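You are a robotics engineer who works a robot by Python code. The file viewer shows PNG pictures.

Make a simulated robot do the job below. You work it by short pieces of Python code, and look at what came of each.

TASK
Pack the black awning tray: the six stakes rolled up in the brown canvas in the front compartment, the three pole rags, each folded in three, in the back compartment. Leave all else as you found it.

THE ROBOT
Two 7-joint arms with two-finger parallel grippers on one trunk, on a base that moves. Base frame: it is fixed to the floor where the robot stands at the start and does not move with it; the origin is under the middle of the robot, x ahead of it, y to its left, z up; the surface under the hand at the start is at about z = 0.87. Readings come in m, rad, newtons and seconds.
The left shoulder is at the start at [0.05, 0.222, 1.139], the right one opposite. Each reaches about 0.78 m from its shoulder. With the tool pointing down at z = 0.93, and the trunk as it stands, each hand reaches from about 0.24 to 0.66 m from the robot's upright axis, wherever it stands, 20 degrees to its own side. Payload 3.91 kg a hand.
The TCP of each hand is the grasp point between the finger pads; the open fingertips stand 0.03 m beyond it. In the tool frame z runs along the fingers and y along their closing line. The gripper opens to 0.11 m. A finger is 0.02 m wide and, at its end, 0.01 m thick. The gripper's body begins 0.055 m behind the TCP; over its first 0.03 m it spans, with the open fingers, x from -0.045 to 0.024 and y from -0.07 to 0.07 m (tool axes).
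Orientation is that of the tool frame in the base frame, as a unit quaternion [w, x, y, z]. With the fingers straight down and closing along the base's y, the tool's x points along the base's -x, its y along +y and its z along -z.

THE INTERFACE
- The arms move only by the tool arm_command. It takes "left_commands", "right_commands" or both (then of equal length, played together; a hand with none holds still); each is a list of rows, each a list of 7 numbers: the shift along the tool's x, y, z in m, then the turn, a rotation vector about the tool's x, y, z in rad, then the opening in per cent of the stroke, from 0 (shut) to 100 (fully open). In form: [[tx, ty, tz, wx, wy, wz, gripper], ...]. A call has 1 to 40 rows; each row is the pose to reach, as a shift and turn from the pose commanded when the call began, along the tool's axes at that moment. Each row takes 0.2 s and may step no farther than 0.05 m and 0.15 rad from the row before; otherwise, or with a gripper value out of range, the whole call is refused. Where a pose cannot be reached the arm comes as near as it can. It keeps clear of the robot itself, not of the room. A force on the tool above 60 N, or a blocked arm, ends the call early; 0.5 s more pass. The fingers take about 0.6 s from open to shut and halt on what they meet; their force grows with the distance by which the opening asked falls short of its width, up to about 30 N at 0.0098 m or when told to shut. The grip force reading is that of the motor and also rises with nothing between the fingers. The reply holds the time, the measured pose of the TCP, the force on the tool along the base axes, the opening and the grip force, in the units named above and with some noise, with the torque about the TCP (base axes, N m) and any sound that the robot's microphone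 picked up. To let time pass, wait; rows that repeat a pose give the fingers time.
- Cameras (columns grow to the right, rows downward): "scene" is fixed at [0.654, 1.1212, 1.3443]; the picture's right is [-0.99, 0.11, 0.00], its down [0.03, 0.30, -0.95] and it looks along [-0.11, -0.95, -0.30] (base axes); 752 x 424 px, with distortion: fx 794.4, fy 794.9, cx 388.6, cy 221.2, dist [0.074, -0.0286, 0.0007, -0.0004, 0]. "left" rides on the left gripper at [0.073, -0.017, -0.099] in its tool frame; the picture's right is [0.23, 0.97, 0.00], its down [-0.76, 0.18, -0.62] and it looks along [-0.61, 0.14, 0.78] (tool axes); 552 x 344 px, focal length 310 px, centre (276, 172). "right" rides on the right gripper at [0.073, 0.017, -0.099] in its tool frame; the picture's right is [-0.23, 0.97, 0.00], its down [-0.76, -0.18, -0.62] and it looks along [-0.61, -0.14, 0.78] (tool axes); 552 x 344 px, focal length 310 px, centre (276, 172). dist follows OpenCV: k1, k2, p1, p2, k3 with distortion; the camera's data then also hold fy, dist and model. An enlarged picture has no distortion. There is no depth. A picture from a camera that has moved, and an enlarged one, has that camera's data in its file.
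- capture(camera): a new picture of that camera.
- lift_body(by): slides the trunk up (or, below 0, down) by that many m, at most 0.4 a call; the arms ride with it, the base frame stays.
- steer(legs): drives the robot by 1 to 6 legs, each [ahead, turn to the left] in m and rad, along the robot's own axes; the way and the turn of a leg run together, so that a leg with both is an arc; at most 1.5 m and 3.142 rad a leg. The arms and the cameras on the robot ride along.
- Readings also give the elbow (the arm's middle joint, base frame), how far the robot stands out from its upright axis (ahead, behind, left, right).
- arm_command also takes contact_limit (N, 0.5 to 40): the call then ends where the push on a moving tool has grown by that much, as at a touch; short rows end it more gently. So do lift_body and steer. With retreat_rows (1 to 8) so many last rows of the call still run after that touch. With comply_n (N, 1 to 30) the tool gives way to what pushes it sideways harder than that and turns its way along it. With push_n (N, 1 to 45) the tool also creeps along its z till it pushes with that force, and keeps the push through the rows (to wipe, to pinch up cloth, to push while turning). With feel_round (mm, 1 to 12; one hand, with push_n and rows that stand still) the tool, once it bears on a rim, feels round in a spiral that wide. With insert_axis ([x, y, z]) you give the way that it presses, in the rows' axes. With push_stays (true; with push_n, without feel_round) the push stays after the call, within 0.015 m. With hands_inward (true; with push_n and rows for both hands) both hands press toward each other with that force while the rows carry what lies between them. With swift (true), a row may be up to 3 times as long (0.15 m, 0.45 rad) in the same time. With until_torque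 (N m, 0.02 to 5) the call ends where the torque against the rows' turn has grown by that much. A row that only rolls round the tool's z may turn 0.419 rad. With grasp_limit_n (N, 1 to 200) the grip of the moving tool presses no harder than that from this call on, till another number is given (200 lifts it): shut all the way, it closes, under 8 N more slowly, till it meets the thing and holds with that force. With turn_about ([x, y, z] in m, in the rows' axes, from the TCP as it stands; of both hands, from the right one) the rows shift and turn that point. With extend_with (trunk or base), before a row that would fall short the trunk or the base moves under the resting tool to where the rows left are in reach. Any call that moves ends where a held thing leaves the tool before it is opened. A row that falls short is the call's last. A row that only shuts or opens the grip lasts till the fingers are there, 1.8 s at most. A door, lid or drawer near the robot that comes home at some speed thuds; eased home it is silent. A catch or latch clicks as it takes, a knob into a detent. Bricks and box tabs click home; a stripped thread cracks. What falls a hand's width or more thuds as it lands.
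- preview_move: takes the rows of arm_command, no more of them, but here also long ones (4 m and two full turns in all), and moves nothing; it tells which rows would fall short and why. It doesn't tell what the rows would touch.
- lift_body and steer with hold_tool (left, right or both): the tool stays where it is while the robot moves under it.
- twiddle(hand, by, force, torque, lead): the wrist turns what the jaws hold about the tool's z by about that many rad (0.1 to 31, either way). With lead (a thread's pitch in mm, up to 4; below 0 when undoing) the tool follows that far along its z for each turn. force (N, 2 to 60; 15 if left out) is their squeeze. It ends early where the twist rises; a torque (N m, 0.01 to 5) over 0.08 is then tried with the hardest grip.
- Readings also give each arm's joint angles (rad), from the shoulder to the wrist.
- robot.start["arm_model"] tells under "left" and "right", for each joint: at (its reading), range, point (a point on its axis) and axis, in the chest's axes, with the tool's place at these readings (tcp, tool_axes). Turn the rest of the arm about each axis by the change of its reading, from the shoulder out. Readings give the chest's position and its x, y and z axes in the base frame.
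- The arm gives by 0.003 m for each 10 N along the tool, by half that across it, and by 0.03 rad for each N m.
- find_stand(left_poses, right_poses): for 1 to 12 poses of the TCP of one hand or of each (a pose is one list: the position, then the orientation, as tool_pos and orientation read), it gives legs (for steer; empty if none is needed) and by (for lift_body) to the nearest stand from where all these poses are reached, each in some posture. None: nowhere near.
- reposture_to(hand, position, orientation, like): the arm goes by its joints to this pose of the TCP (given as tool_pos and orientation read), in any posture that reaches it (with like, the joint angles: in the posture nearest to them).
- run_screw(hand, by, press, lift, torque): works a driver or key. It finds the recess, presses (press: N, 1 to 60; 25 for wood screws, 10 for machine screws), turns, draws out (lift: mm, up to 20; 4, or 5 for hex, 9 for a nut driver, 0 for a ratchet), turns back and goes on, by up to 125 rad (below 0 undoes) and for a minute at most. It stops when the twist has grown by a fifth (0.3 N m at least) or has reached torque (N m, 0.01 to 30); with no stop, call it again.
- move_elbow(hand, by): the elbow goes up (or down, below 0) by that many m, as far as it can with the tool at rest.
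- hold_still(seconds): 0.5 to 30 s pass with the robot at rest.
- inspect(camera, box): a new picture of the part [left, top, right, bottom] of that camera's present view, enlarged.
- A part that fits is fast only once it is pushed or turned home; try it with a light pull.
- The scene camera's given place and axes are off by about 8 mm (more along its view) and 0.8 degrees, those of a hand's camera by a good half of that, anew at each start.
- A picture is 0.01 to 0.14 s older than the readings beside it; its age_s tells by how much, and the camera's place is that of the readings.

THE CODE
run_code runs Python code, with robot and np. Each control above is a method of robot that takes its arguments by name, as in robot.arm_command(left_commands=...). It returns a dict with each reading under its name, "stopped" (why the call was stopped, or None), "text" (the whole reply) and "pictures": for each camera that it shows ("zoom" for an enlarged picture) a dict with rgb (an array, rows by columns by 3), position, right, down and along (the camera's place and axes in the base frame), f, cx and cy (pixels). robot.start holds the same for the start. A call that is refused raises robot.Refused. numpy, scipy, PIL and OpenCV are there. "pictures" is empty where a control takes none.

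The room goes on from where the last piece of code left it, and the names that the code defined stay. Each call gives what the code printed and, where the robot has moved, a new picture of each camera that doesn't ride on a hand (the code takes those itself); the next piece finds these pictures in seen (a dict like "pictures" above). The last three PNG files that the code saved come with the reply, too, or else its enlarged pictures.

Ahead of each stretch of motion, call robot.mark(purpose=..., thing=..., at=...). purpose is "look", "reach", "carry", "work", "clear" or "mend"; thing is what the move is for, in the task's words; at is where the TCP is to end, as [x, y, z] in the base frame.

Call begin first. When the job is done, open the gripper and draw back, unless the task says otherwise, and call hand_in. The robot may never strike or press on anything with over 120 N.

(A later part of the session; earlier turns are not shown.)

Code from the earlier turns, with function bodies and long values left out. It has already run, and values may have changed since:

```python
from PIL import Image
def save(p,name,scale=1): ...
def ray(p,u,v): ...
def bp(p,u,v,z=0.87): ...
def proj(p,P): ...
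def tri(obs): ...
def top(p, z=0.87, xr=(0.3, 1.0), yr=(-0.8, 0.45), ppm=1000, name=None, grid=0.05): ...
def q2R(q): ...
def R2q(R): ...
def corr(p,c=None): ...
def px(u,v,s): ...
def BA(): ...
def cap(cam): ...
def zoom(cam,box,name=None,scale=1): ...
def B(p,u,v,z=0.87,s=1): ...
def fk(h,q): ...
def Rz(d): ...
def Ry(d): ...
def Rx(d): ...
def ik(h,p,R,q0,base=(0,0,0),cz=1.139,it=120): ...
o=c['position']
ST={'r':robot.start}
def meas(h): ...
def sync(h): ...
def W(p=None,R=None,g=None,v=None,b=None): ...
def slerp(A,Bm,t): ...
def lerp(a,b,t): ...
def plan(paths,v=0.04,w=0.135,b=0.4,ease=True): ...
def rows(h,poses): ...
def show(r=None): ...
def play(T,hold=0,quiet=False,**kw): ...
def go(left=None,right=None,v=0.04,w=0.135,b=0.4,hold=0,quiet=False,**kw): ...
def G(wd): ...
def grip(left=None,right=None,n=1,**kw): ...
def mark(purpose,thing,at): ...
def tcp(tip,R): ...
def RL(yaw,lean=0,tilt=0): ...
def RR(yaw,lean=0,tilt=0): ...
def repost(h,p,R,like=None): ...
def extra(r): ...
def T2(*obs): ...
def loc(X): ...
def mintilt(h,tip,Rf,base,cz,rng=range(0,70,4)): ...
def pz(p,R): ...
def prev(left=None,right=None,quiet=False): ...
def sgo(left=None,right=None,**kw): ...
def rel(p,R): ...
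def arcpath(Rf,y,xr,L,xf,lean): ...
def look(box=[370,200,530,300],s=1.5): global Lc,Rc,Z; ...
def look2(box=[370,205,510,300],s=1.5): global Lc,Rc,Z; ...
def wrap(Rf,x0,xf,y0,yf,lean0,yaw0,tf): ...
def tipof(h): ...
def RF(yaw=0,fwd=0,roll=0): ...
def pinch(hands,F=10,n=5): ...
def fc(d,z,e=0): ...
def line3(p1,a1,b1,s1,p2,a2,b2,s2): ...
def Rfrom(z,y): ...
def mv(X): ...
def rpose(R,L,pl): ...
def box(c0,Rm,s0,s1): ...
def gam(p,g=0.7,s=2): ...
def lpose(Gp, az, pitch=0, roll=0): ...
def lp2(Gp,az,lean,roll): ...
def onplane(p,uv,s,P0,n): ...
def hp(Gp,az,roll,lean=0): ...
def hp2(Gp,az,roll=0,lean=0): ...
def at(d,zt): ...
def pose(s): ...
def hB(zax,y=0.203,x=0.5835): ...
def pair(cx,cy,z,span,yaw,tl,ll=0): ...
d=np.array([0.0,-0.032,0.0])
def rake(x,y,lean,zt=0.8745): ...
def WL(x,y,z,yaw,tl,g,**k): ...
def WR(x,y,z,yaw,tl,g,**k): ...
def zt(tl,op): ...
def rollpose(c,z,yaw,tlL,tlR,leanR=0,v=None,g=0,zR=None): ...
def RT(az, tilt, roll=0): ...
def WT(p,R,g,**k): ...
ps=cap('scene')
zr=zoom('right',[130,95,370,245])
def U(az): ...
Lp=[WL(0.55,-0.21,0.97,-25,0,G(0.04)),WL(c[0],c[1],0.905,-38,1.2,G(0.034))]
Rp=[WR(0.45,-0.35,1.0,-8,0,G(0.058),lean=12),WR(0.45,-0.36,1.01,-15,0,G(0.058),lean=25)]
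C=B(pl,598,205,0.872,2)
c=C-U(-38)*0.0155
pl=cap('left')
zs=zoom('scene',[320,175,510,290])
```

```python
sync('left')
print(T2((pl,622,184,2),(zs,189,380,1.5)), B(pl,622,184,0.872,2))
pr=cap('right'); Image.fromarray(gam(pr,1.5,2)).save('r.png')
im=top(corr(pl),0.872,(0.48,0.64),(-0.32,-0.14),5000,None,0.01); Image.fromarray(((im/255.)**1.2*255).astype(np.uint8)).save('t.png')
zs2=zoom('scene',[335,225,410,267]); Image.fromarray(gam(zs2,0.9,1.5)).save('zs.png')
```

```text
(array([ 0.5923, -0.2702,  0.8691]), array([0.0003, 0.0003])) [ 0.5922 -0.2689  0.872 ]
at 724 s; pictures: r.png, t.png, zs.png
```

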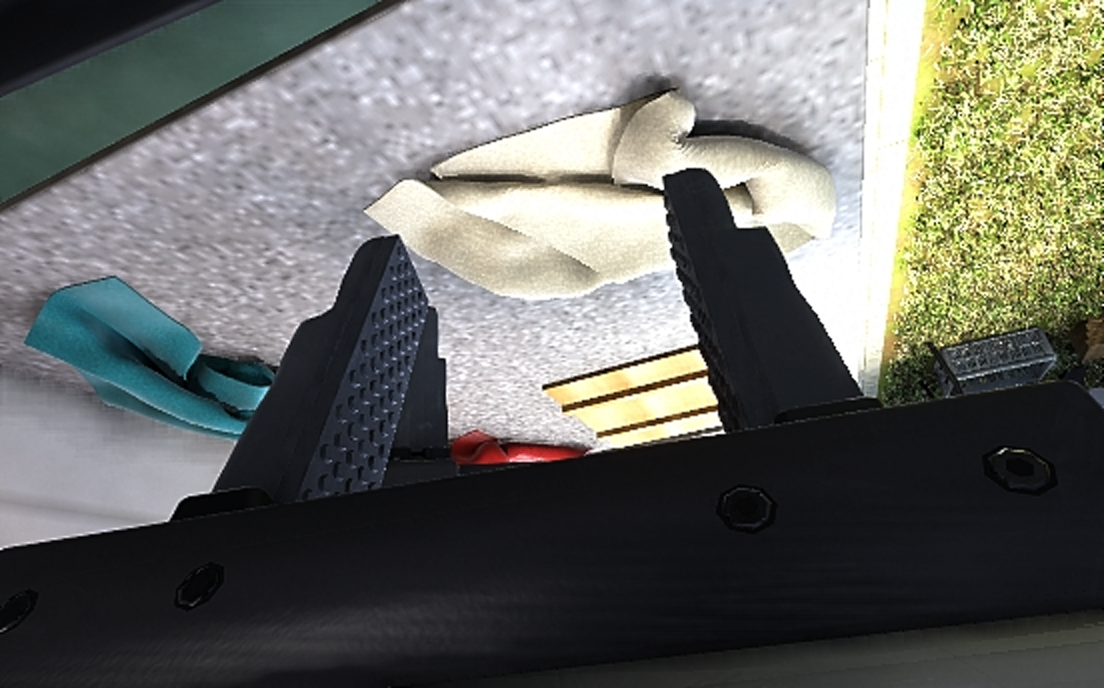

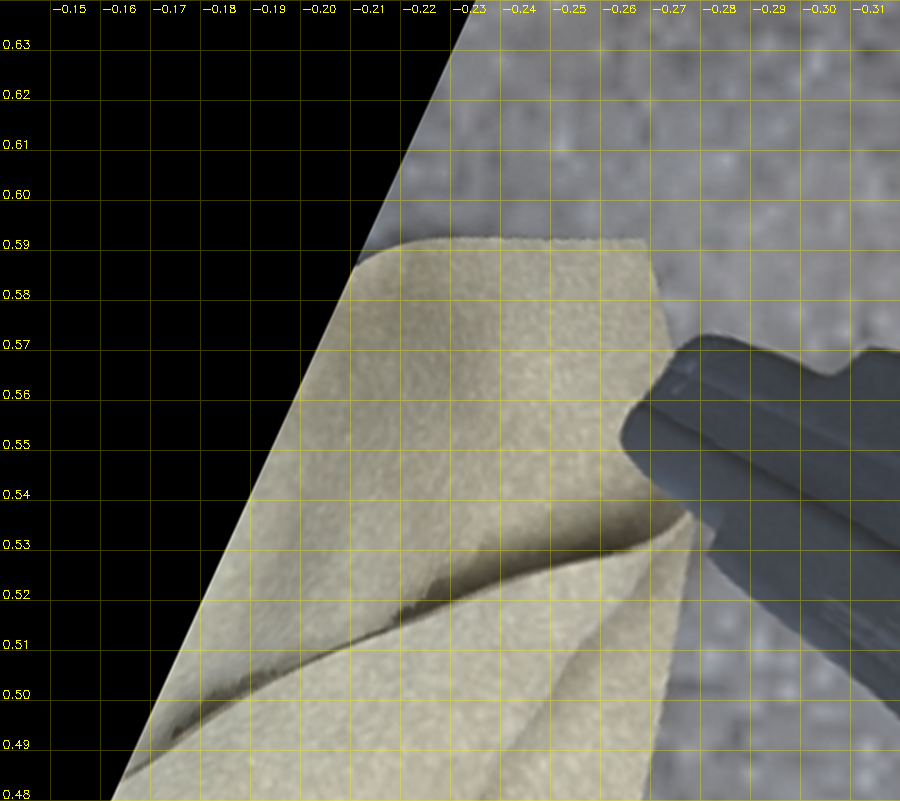

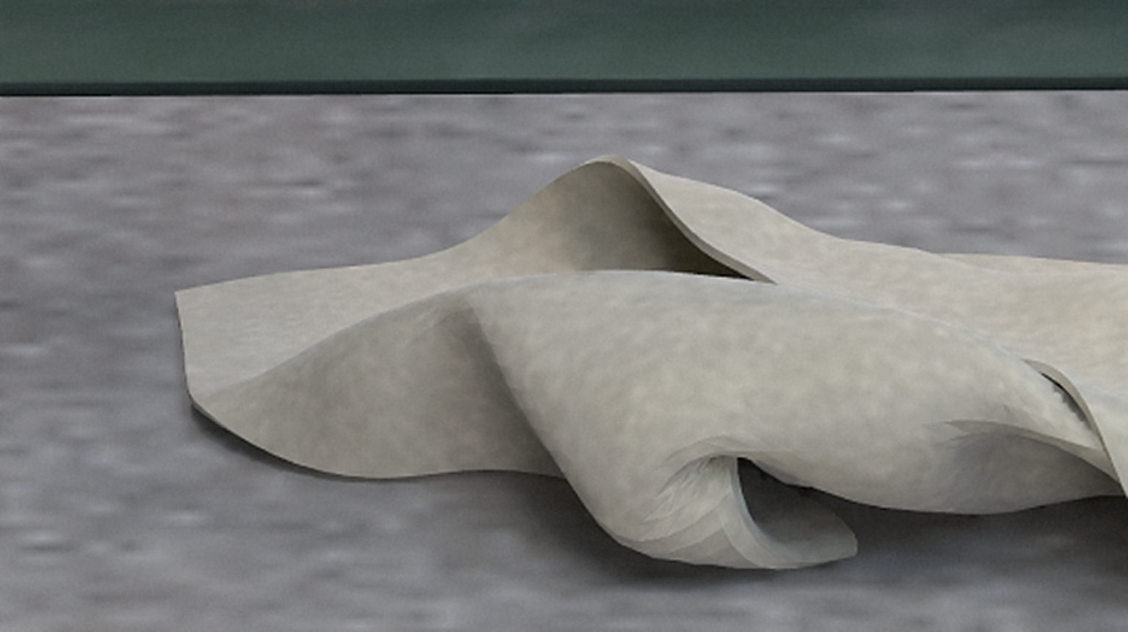

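```python
yw=-82
c=np.array([0.579,-0.2715,0])-U(yw)*(0.018-0.003)
print(c)
mark('mend','white pole rag',tcp([c[0],c[1],0.872],RL(yw)))
sgo([WL(c[0],c[1],0.90,yw,2,G(0.036)),WL(c[0],c[1],0.8725,yw,2,G(0.036),v=0.025)],quiet=True)
pl=cap('left'); Image.fromarray(gam(pl,1.2,2)).save('l0.png')
pinch(['left'],9,4)
pl=cap('left'); Image.fromarray(gam(pl,1.2,2)).save('l.png')
zs2=zoom('scene',[325,215,410,263]); Image.fromarray(gam(zs2,0.9,1.5)).save('zs.png')
```

```text
[ 0.5769124  -0.25664598  0.        ]
l [ 0.5764 -0.2578  0.901 ] z [-0.    0.03 -1.  ] err 0.0075 0.005 F [-0.5, 1.3, 9.4] w 0.0022 gf 29.7 q [1.6, 0.1, -1.7, 0.9, 1.7, -1.5, -2.2]
r [ 0.4464 -0.3729  1.0371] z [ 0.11  0.4  -0.91] err 0.0007 0.004 F [-0.3, -0.9, 0.3] w 0.0583 gf 0.0 q [1.4, 0.6, -1.2, 1.7, 1.6, -1.5, -0.3]
at 728 s; pictures: scene, l0.png, l.png, zs.png
```

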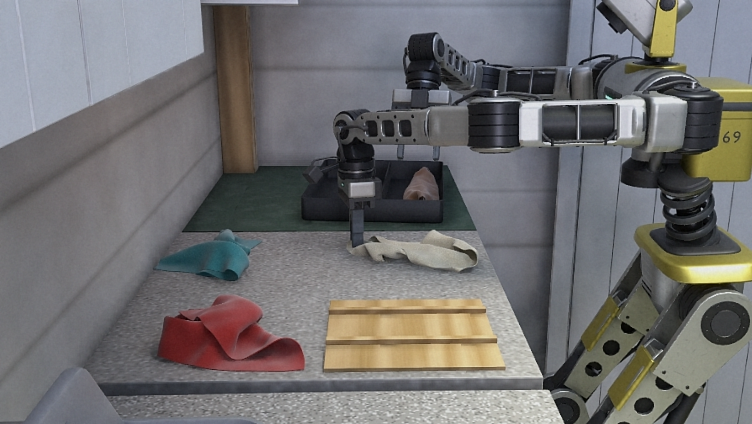

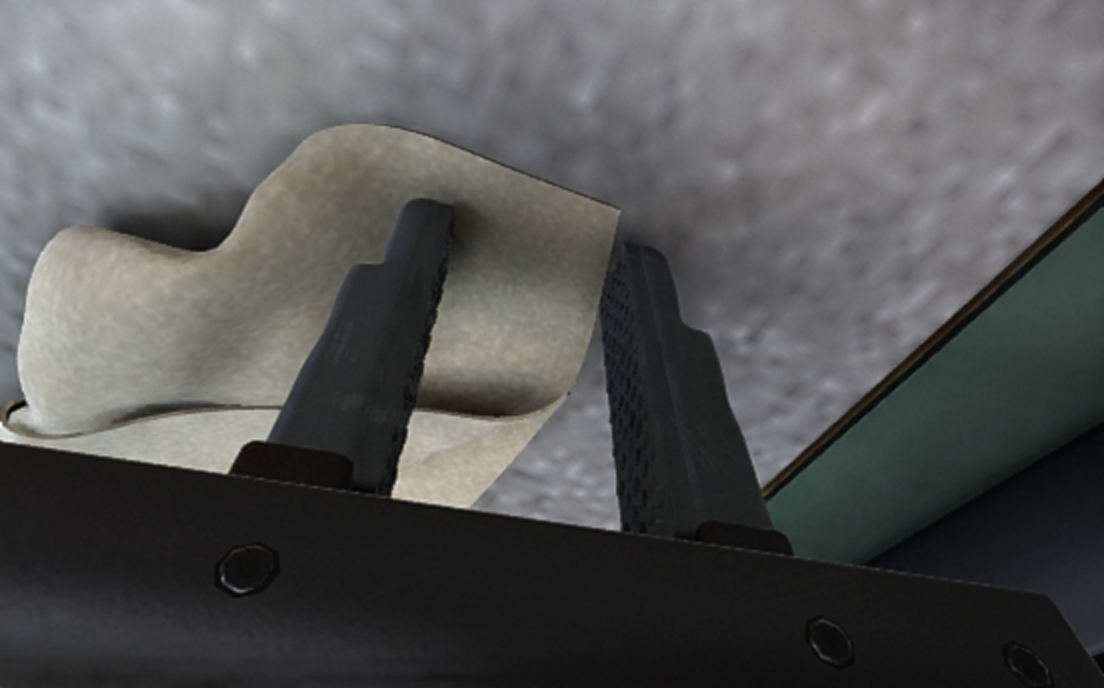

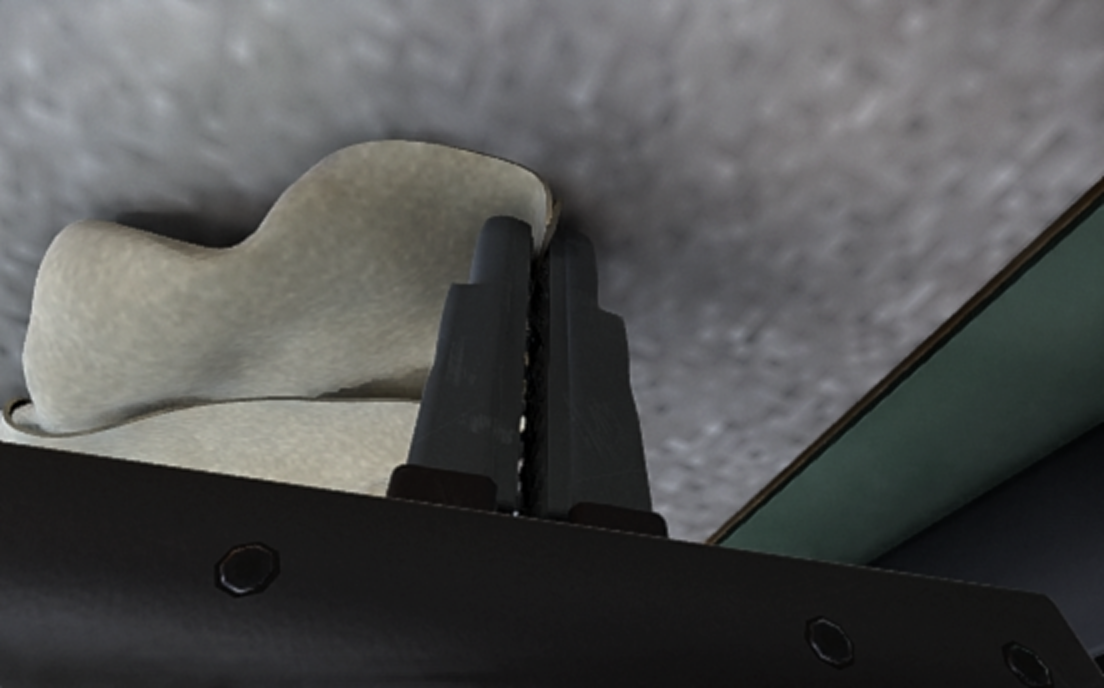

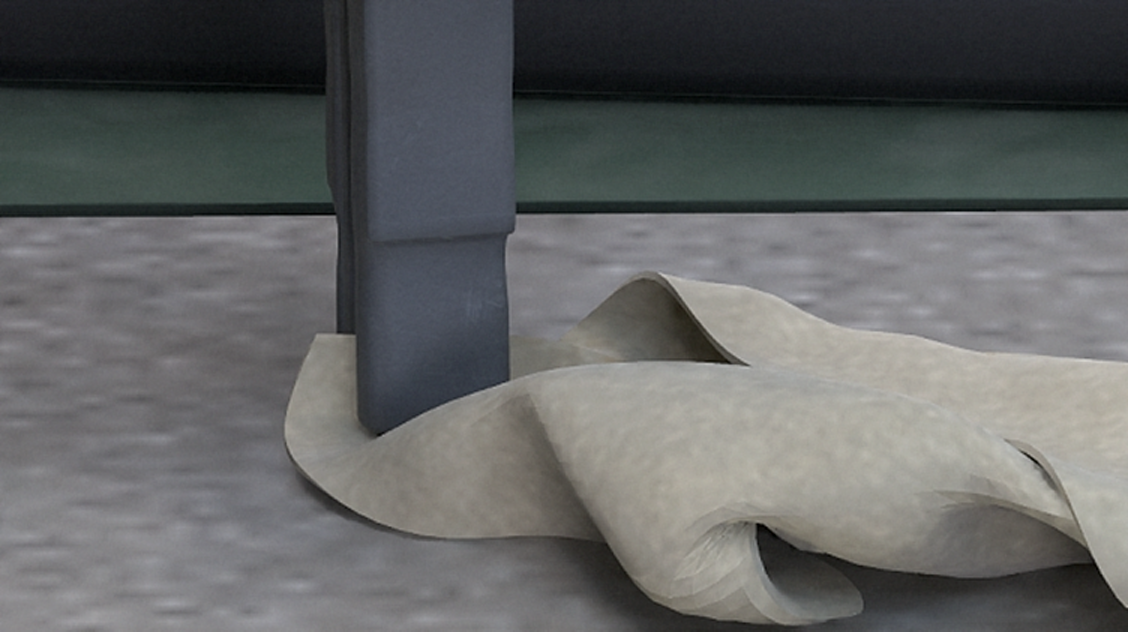

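```python
mark('carry','white pole rag',tcp([0.57,-0.13,1.22],RL(-45,0,-15)))
sgo([WL(0.572,-0.25,0.93,-80,0,0),WL(0.55,-0.19,1.07,-62,-6,0),WL(0.57,-0.13,1.22,-45,-15,0,lean=-4)],
    [W(),WR(0.445,-0.35,1.015,-20,0,G(0.058),lean=33),WR(0.44,-0.31,1.03,-30,0,G(0.058),lean=52)],hold=0)
sync('left')
def look(box=(250,40,560,260),hs=('left','right'),g=1.2):
    global zs,pl,pr
    if 'left' in hs: pl=cap('left'); Image.fromarray(gam(pl,g,2)).save('l.png')
    if 'right' in hs: pr=cap('right'); Image.fromarray(gam(pr,g+0.2,2)).save('r.png')
    zs=zoom('scene',list(box)); Image.fromarray(gam(zs,0.9,1.5)).save('zs.png')
look((200,50,560,290))
print(ST['r']['right_elbow'])
```

```text
>> the left wrist leant on something, up to 23 N | stops so far: 1, the hardest at 63 N | stopped in row 11 (left hand): the force on the tool passed its limit at 63 N (the readings are from after the stop); the commanded pose is now the measured one
STOP stopped in row 11 (left hand): the force on the tool passed its limit at 63 N (the readings are from after the stop); the commanded pose is now the measured one
l [ 0.5613 -0.1385  1.2238] z [ 0.22 -0.16 -0.96] err 0.0000 0.000 F [-1.0, 1.7, 0.2] w 0.0022 gf 30.3 q [2.1, 0.5, -1.5, 1.1, 1.8, -1.8, -1.6]
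r [ 0.4278 -0.3338  1.0479] z [ 0.38  0.67 -0.63] err 0.0000 0.000 F [-0.2, -1.2, 2.2] w 0.0583 gf 0.1 q [1.2, 0.7, -1.0, 2.1, 1.4, -1.1, 0.1]
[0.222, -0.697, 1.066]
at 733 s; hardest force stop 63 N; pictures: scene, l.png, r.png, zs.png
```

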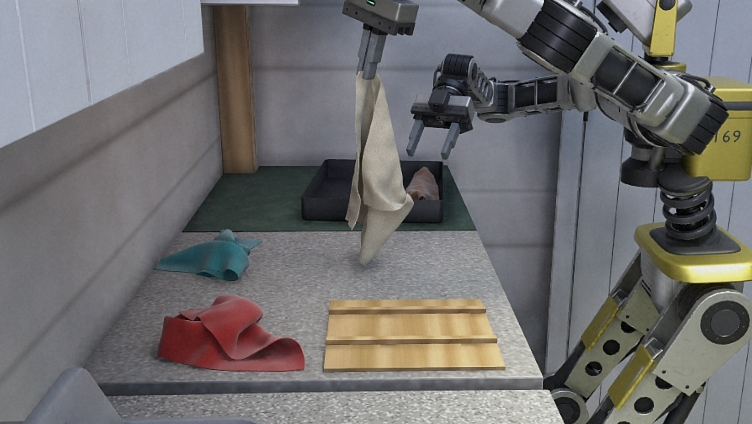

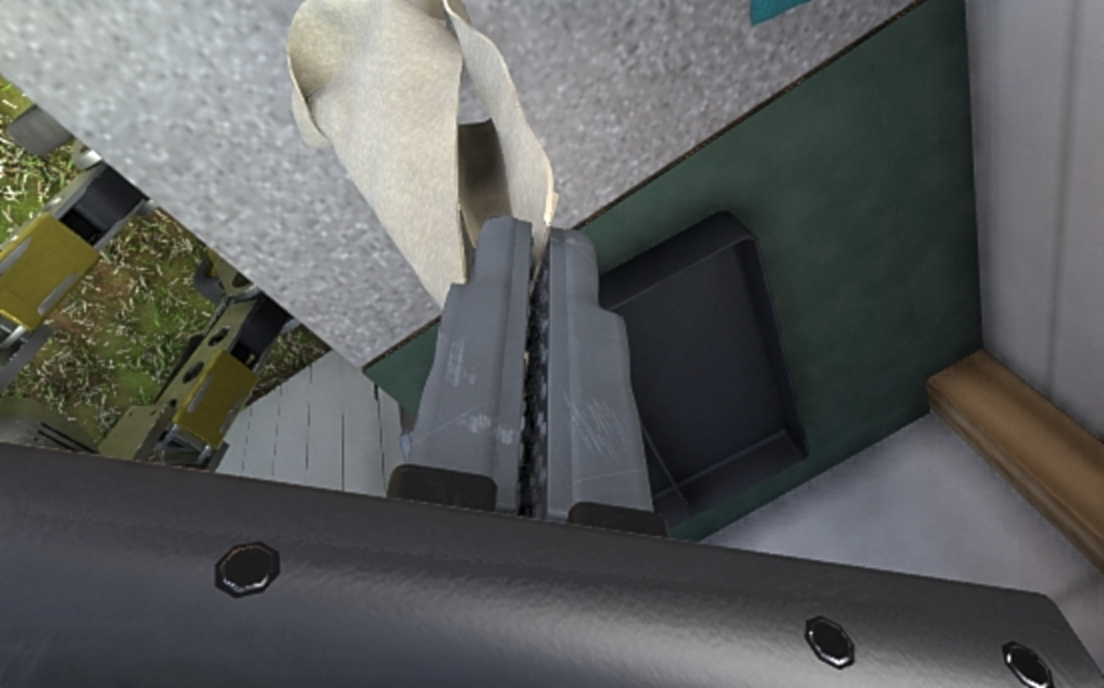

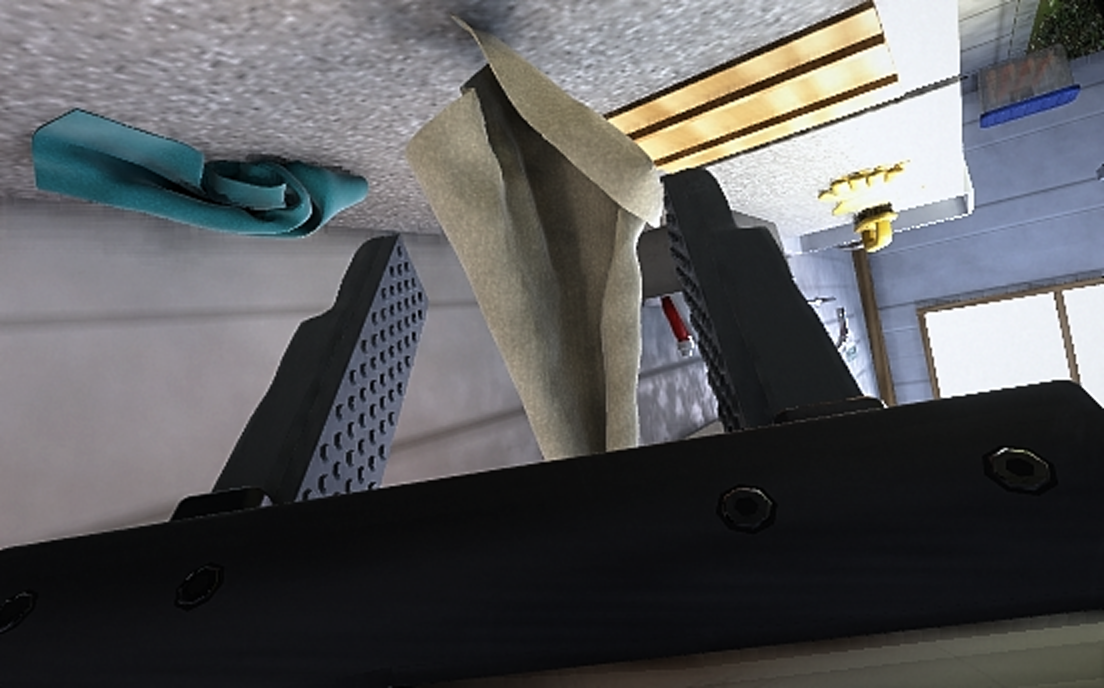

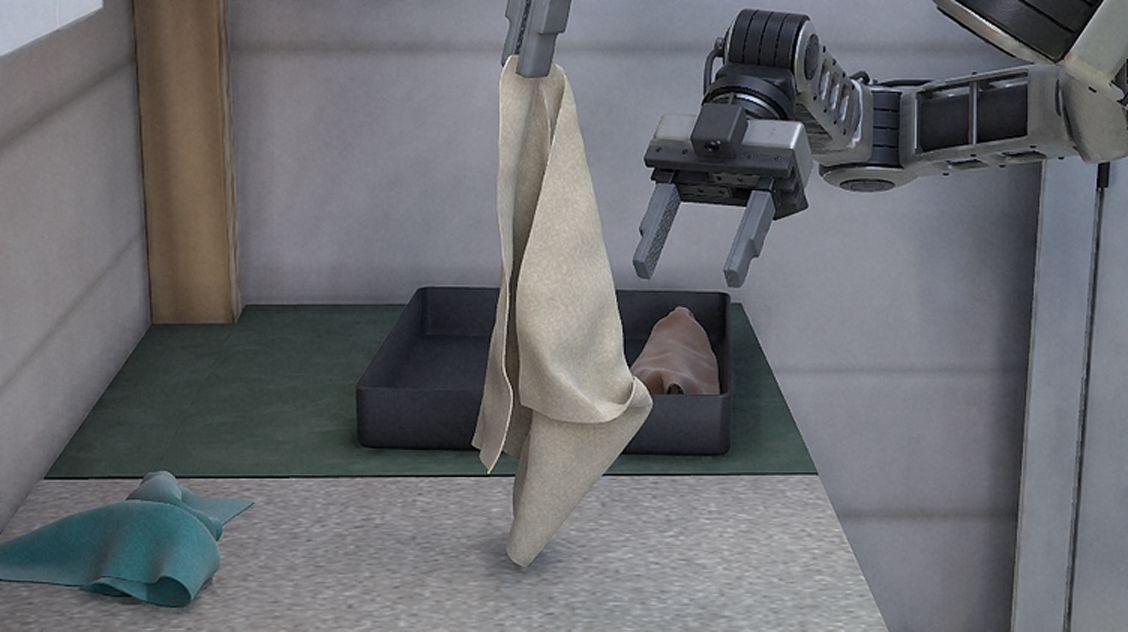

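```python
print(ST['r']['text'][:2500])
print('bottom',T2((zs,525,567,1.5),(pr,452,14,2)))
print('loop',T2((zs,636,378,1.5),(pr,655,225,2)))
print('D?',T2((zs,490,472,1.5),(pr,462,88,2)),T2((zs,472,443,1.5),(pr,407,148,2)))
z2=zoom('scene',[320,150,440,275]); Image.fromarray(gam(z2,0.9,1.5)).save('z2.png')
z3=zoom('left',[110,0,330,137]); Image.fromarray(gam(z3,1.4,2)).save('z3.png')
z4=zoom('right',[352,220,552,344]); Image.fromarray(gam(z4,0.7,2)).save('z4.png')
```

```text
time_s: 730.9
left_tool_pos: [0.5613, -0.1385, 1.2238]
left_orientation: [0.115, 0.922, 0.363, 0.072]
left_wrist_force: [-1.0, 1.7, 0.2]
left_moment: [-0.25, 0.2, 0.17]
left_gripper_width: 0.0022
left_finger_force: 30.3
left_joint angles: [2.094, 0.504, -1.534, 1.065, 1.824, -1.77, -1.648]
left_elbow: [0.323, 0.052, 1.272]
right_tool_pos: [0.4278, -0.3338, 1.0479]
right_orientation: [0.37, -0.457, 0.78, 0.215]
right_wrist_force: [-0.2, -1.2, 2.2]
right_moment: [-0.08, 0.2, 0.01]
right_gripper_width: 0.0583
right_finger_force: 0.1
right_joint angles: [1.222, 0.726, -1.047, 2.061, 1.403, -1.059, 0.073]
right_elbow: [0.222, -0.697, 1.066]
left joints allow a turn about the tool's z of: [1.222, -4.712]
right joints allow a turn about the tool's z of: [2.967, -2.967]
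the left wrist leant on something, up to 23 N
trunk travel left (down, up): [-0.376, 0.107]
robot x, y, heading: [-0.0022, -0.2611, -0.121]
stands out: [0.59, 0.29, 0.41, 0.48]
chest position: [-0.001, -0.2599, 1.1362]
chest axes: [[0.9928, -0.1196, 0.0006], [0.1196, 0.9928, -0.0002], [-0.0006, 0.0003, 1.0]]
stops so far: 1, the hardest at 63 N
stopped in row 11 (left hand): the force on the tool passed its limit at 63 N (the readings are from after the stop); the commanded pose is now the measured one
bottom (array([ 0.5679, -0.1815,  0.8617]), array([0.0043, 0.0043]))
loop (array([ 0.4962, -0.1446,  0.9968]), array([0.0003, 0.0003]))
D? (array([ 0.5777, -0.1902,  0.9142]), array([0.0119, 0.0119])) (array([ 0.5957, -0.2096,  0.9351]), array([0.0024, 0.0024]))
at 733 s; pictures: z2.png, z3.png, z4.png
```

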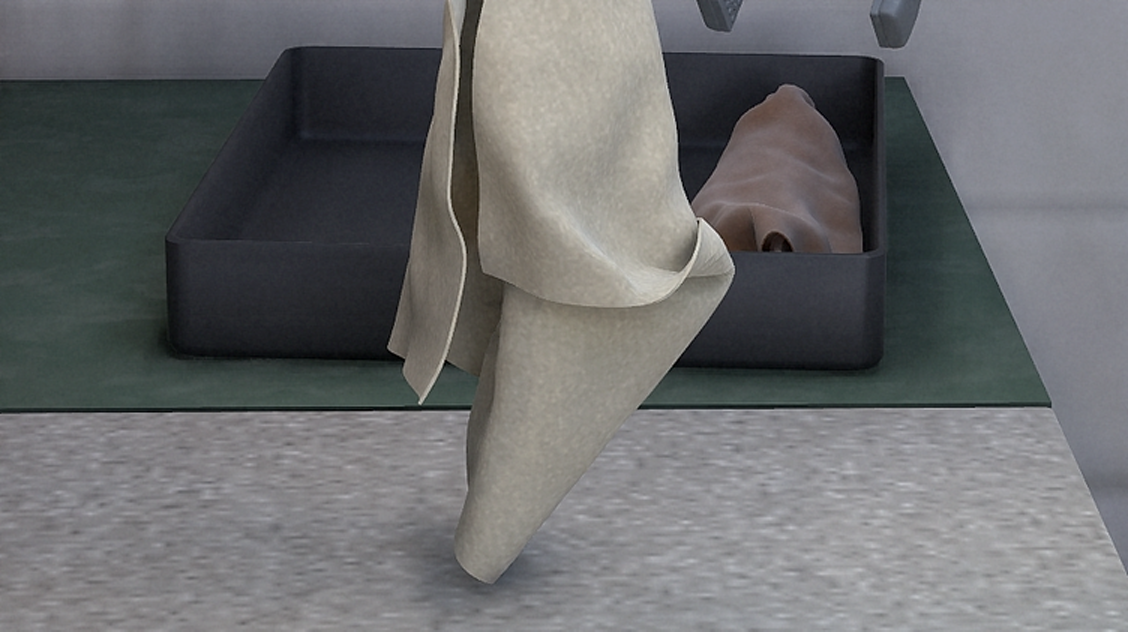

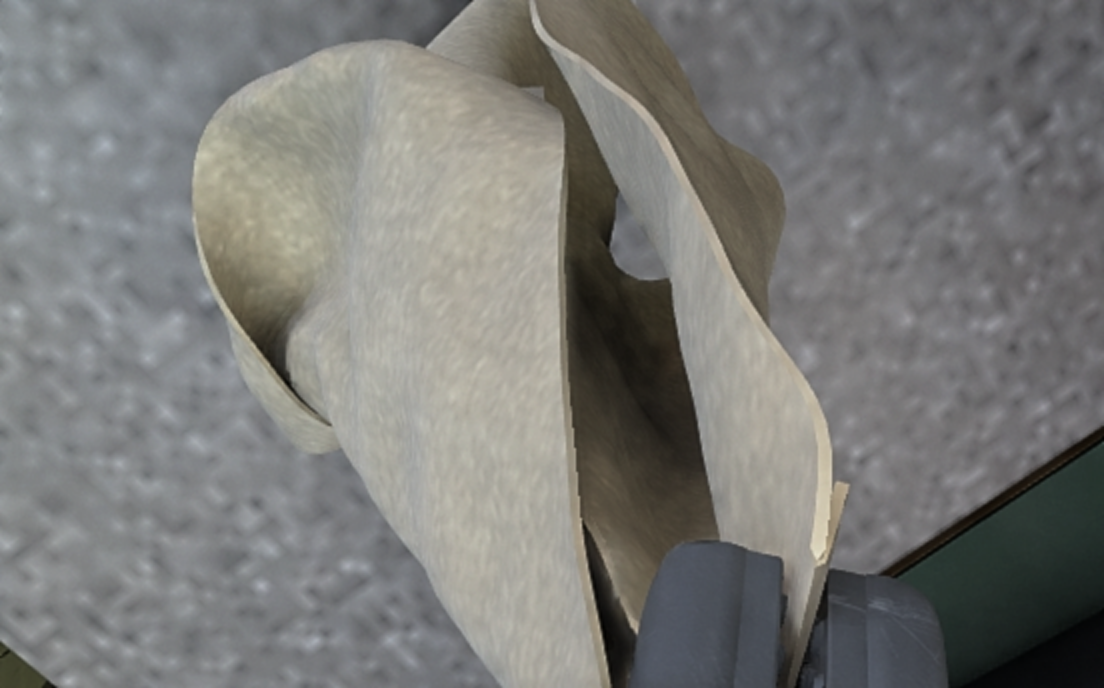

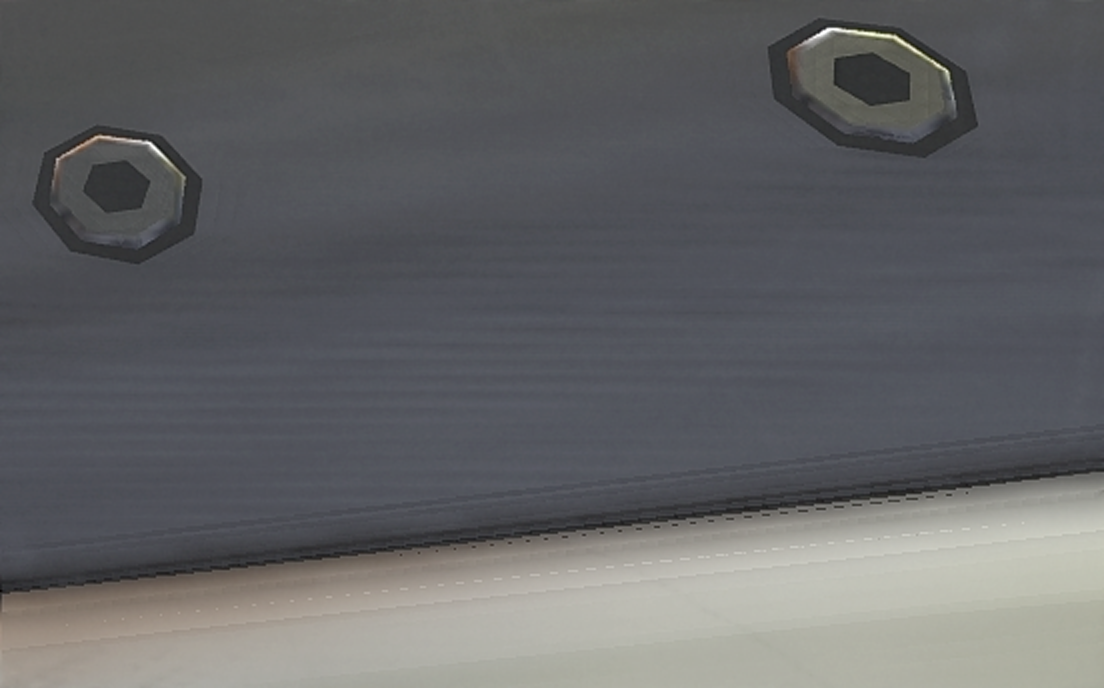

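```python
Lp=[WL(0.55,-0.145,1.187,-25,-18,0,lean=2),WL(0.535,-0.15,1.187,35,-15,0,lean=14),WL(0.535,-0.15,1.19,100,0,0,lean=20)]
Rp=[W(),WR(0.44,-0.29,1.01,-36,0,G(0.05),lean=60),WR(0.44,-0.26,0.985,-45,0,G(0.045),lean=68)]
T=plan({'left':Lp,'right':Rp})
for p,R,g in T['left'][::2]: print(np.round(p-0.19*R[:,2],3),np.round(p+R@[0.073,-0.017,-0.099],3))
prev(Lp,Rp)
```

```text
[ 0.515 -0.108  1.405] [ 0.573 -0.058  1.315]
[ 0.496 -0.109  1.398] [ 0.54  -0.052  1.305]
[ 0.483 -0.114  1.395] [ 0.51  -0.053  1.298]
[ 0.473 -0.121  1.394] [ 0.484 -0.061  1.293]
[ 0.465 -0.129  1.393] [ 0.46  -0.075  1.289]
[ 0.46  -0.137  1.393] [ 0.441 -0.092  1.286]
[ 0.458 -0.144  1.393] [ 0.428 -0.112  1.284]
[ 0.457 -0.15   1.394] [ 0.421 -0.135  1.283]
[ 0.458 -0.156  1.395] [ 0.42  -0.158  1.283]
[ 0.46  -0.162  1.396] [ 0.425 -0.181  1.286]
every row is in reach
at 733 s; pictures: scene
```

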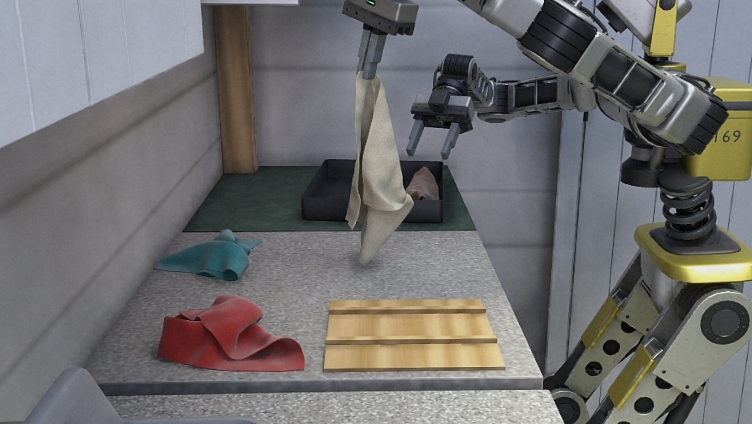

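```python
mark('reach','white pole rag, second corner',tcp([0.51,-0.18,0.96],RR(-45,68)))
go(Lp,Rp)
look((270,110,480,290))
print(ST['r']['right_elbow'])
```

```text
>> stops so far: 1, the hardest at 63 N
l [ 0.5257 -0.1533  1.2166] z [ 0.33  0.06 -0.94] err 0.0023 0.009 F [-1.1, 2.2, -0.2] w 0.0025 gf 29.5 q [2.3, 0.5, -1.8, 1.3, 1.8, -1.7, 1.1]
r [ 0.4214 -0.2807  0.9957] z [ 0.66  0.65 -0.37] err 0.0016 0.005 F [0.0, -2.9, 2.9] w 0.0462 gf 0.0 q [0.8, 0.6, -1.1, 2.2, 0.5, -0.9, 0.6]
[0.202, -0.659, 0.969]
at 741 s; pictures: scene, l.png, r.png, zs.png
```

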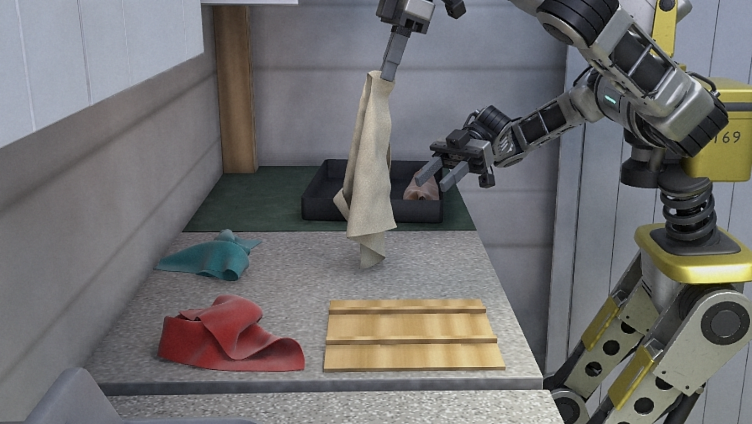

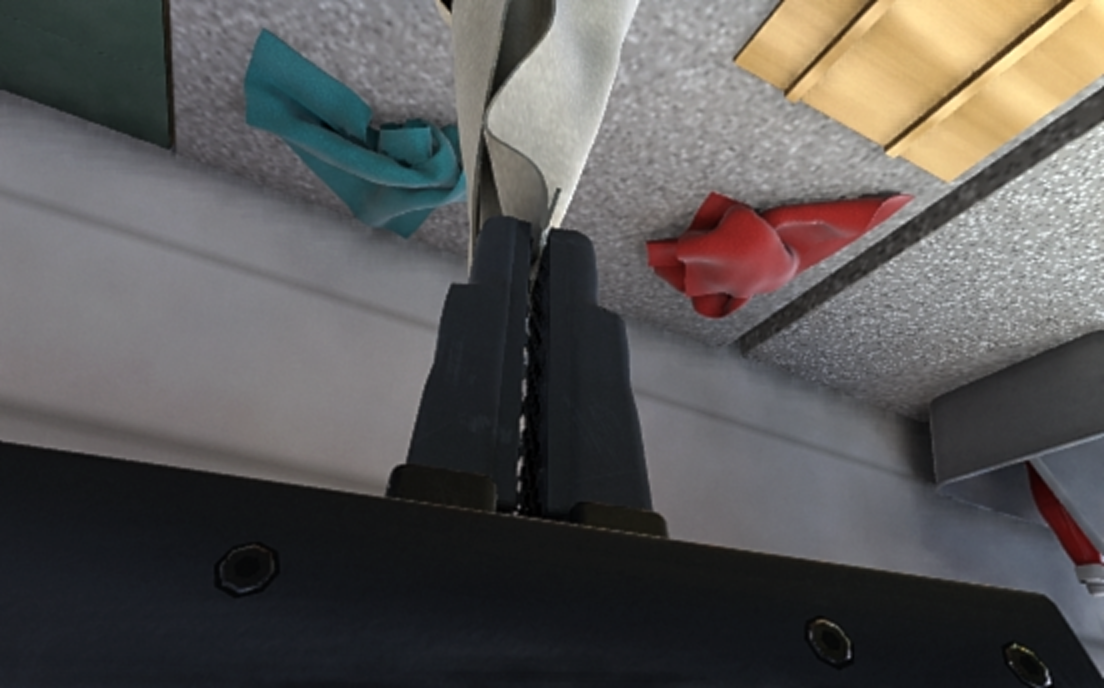

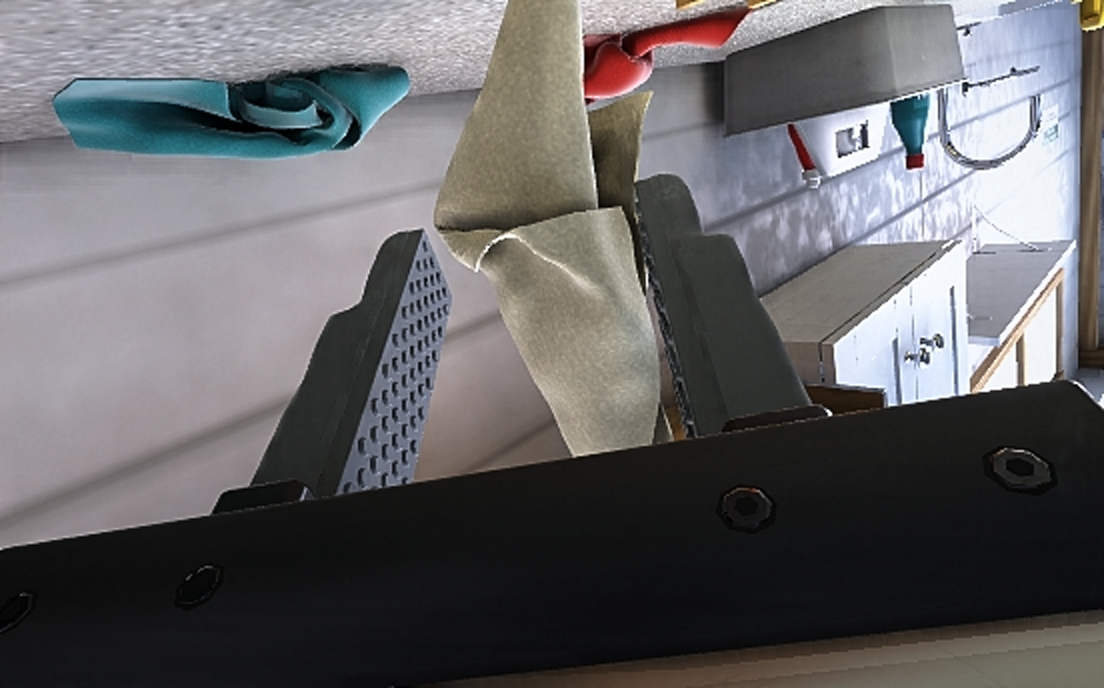

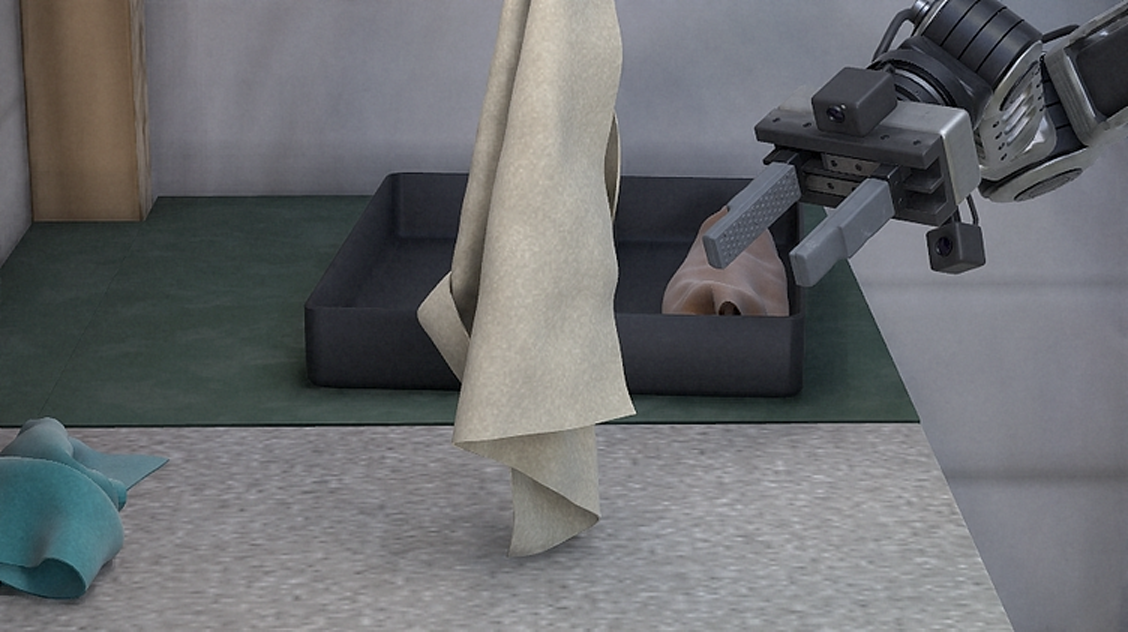

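```python
D=T2((zs,636,413,1.5),(pr,652,90,2)); print('D',D)
print('fold',T2((zs,455,443,1.5),(pr,590,112,2)))
def ray(p,u,v,s):
    q=corr(p); a=bp(q,*px(u,v,s),0.0); o=np.array(q['position']); d=a-o
    uu,vv=px(u,v,s)
    d=d/np.linalg.norm(d)
    if d@q['along']<0: d=-d
    return o,d
def PX(p,X,s): return np.round((proj(corr(p),np.array(X,float))+0.5)*s-0.5)
o,d=ray(pr,620,208,2)
for t in (0.2,0.22,0.24,0.26): print('A',np.round(o+t*d,3),PX(zs,o+t*d,1.5),PX(pl,o+t*d,2))
z3=zoom('right',[230,0,430,125]); Image.fromarray(gam(z3,0.9,2)).save('z3.png')
z4=zoom('right',[360,100,552,220]); Image.fromarray(gam(z4,1.0,2)[::-1,::-1]).save('z4.png')
z5=zoom('left',[180,0,380,125]); Image.fromarray(gam(z5,1.0,2)).save('z5.png')
```

```text
D (array([ 0.5184, -0.1251,  0.9458]), array([0.001, 0.001]))
fold (array([ 0.6042, -0.083 ,  0.945 ]), array([0.0015, 0.0015]))
Traceback (most recent call last):
  File "code240", line 10, in <module>
    o,d=ray(pr,620,208,2)
        ~~~^^^^^^^^^^^^^^
  File "code240", line 4, in ray
    q=corr(p); a=bp(q,*px(u,v,s),0.0); o=np.array(q['position']); d=a-o
                 ~~^^^^^^^^^^^^^^^^^^
  File "code3", line 12, in bp
    d=ray(p,u,v); o=np.array(p['position']); return o+d*(z-o[2])/d[2]
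TypeError: ray() missing 1 required positional argument: 's'
at 741 s; pictures: none, as the robot has not moved
```

```python
import linecache
src=''.join(linecache.getlines('code3'))
exec(src[src.index('def ray'):src.index('def bp')])
def ray2(p,u,v,s):
    q=corr(p); return np.array(q['position']),ray(q,*px(u,v,s))
def PX(p,X,s): return np.round((proj(corr(p),np.array(X,float))+0.5)*s-0.5)
print(T2((zs,636,413,1.5),(pr,652,90,2)))
o,d=ray2(pr,620,208,2)
for t in (0.2,0.22,0.24,0.26): print('A',np.round(o+t*d,3),PX(zs,o+t*d,1.5),PX(pl,o+t*d,2))
z3=zoom('right',[230,0,430,125]); Image.fromarray(gam(z3,0.9,2)).save('z3.png')
z4=zoom('right',[360,100,552,220]); Image.fromarray(gam(z4,1.0,2)[::-1,::-1]).save('z4.png')
z5=zoom('left',[180,0,380,125]); Image.fromarray(gam(z5,1.0,2)).save('z5.png')
```

```text
(array([ 0.5184, -0.1251,  0.9458]), array([0.001, 0.001]))
A [ 0.471 -0.205  0.985] [714. 283.] [ 502. -457.]
A [ 0.485 -0.191  0.987] [689. 288.] [ 529. -361.]
A [ 0.499 -0.177  0.989] [664. 293.] [ 553. -278.]
A [ 0.513 -0.163  0.99 ] [638. 298.] [ 573. -206.]
at 741 s; pictures: z3.png, z4.png, z5.png
```

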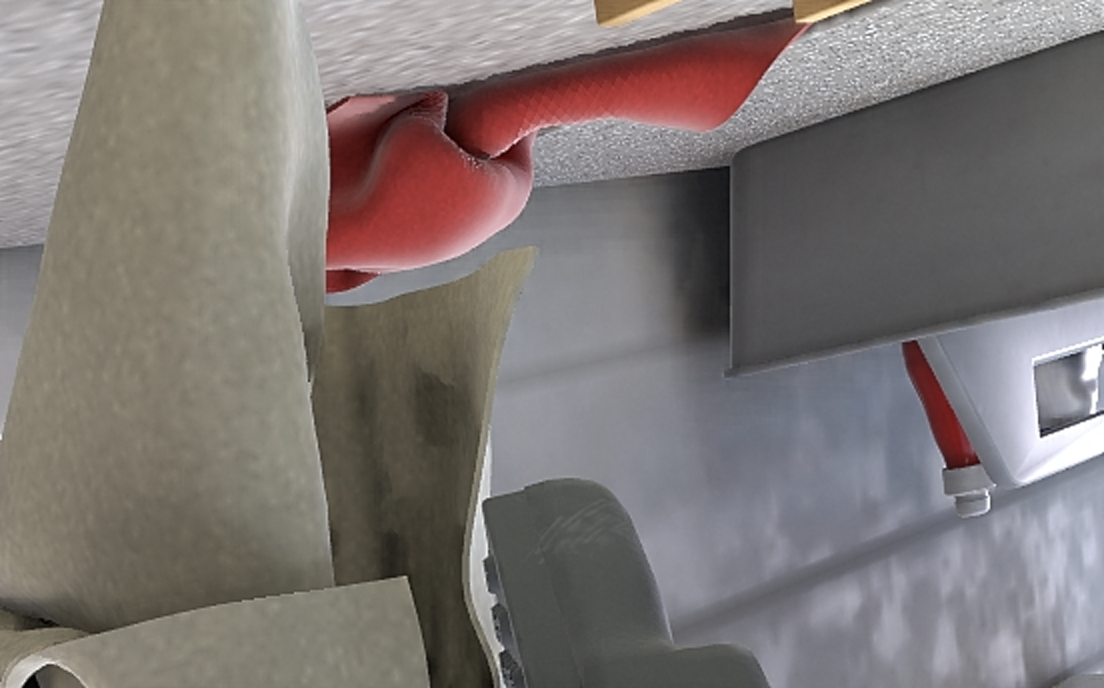

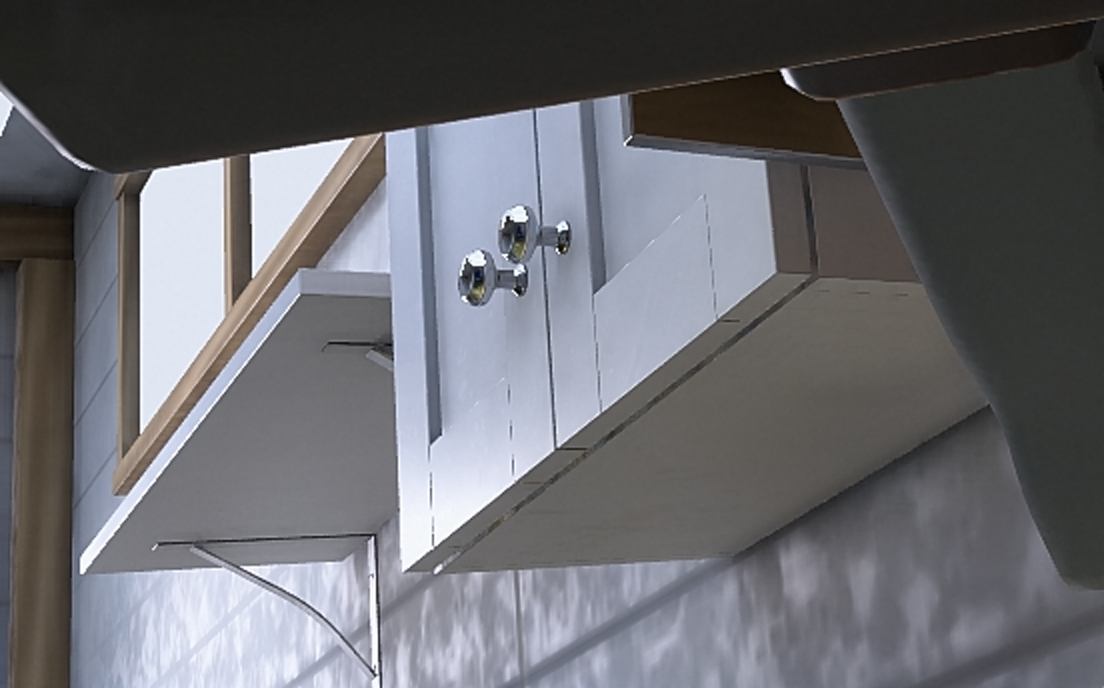

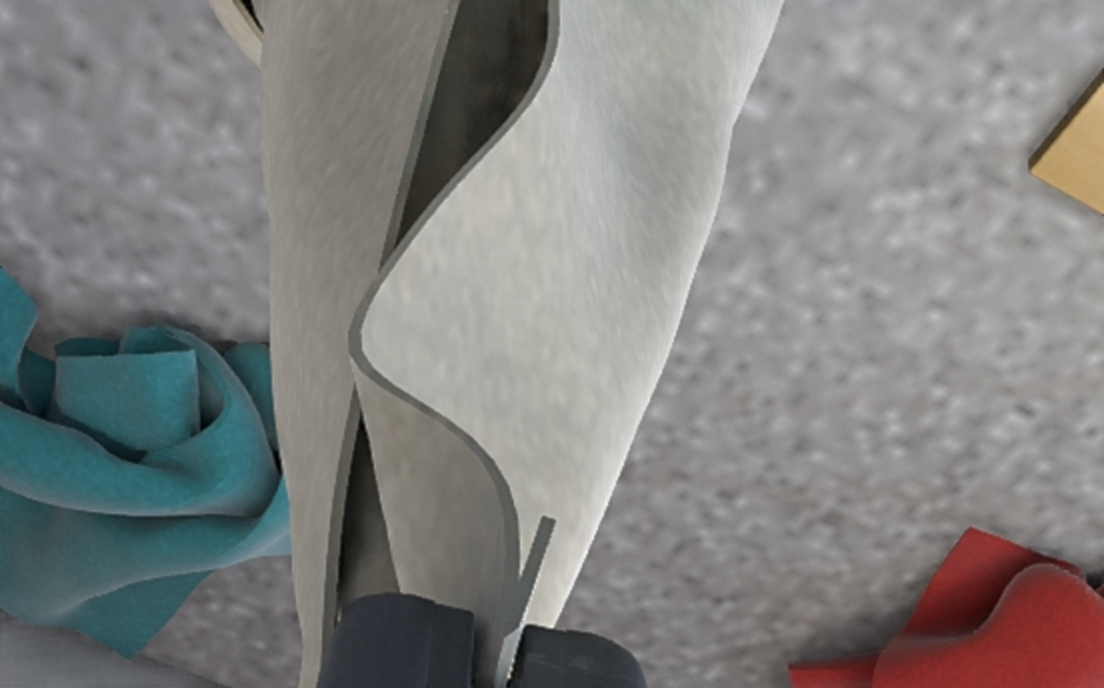

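```python
cab=T2((z4,1103-778,687-272,2),(ps,408,103,2)); print('cabinet corner',cab)
o,d=ray2(z4,1103-628,687-146,2); print('shelf corner',np.round(o+d*(cab[0][1]-o[1])/d[1],3),np.round(o+d*(cab[0][1]-0.1-o[1])/d[1],3))
Dp=D[0]; az=23
tipG=Dp+U(az)*0.02+[0,0,0.010]
pre=tipG-U(az)*0.045+[0,0,0.004]
sgo(None,[WR(0.455,-0.175,0.972,-60,0,G(0.036),lean=70),WR(*pre,az-90,0,G(0.032),lean=70)])
look((300,150,470,280),('right',))
print(ST['r']['right_elbow'])
```

```text
cabinet corner (array([0.7423, 0.415 , 1.2774]), array([0.0028, 0.0028]))
shelf corner [0.679 0.415 1.33 ] [0.633 0.315 1.282]
>> stops so far: 1, the hardest at 63 N
l [ 0.5256 -0.1534  1.2165] z [ 0.33  0.06 -0.94] err 0.0024 0.010 F [-3.2, 3.4, 0.6] w 0.0025 gf 30.0 q [2.3, 0.5, -1.8, 1.3, 1.8, -1.7, 1.1]
r [ 0.4703 -0.147   0.9694] z [ 0.87  0.36 -0.35] err 0.0016 0.008 F [0.0, -2.8, 2.7] w 0.0333 gf 0.0 q [0.8, -0.1, -1.2, 1.8, -0.2, -1.2, 0.9]
[0.234, -0.473, 0.925]
at 742 s; pictures: scene, r.png, zs.png
```

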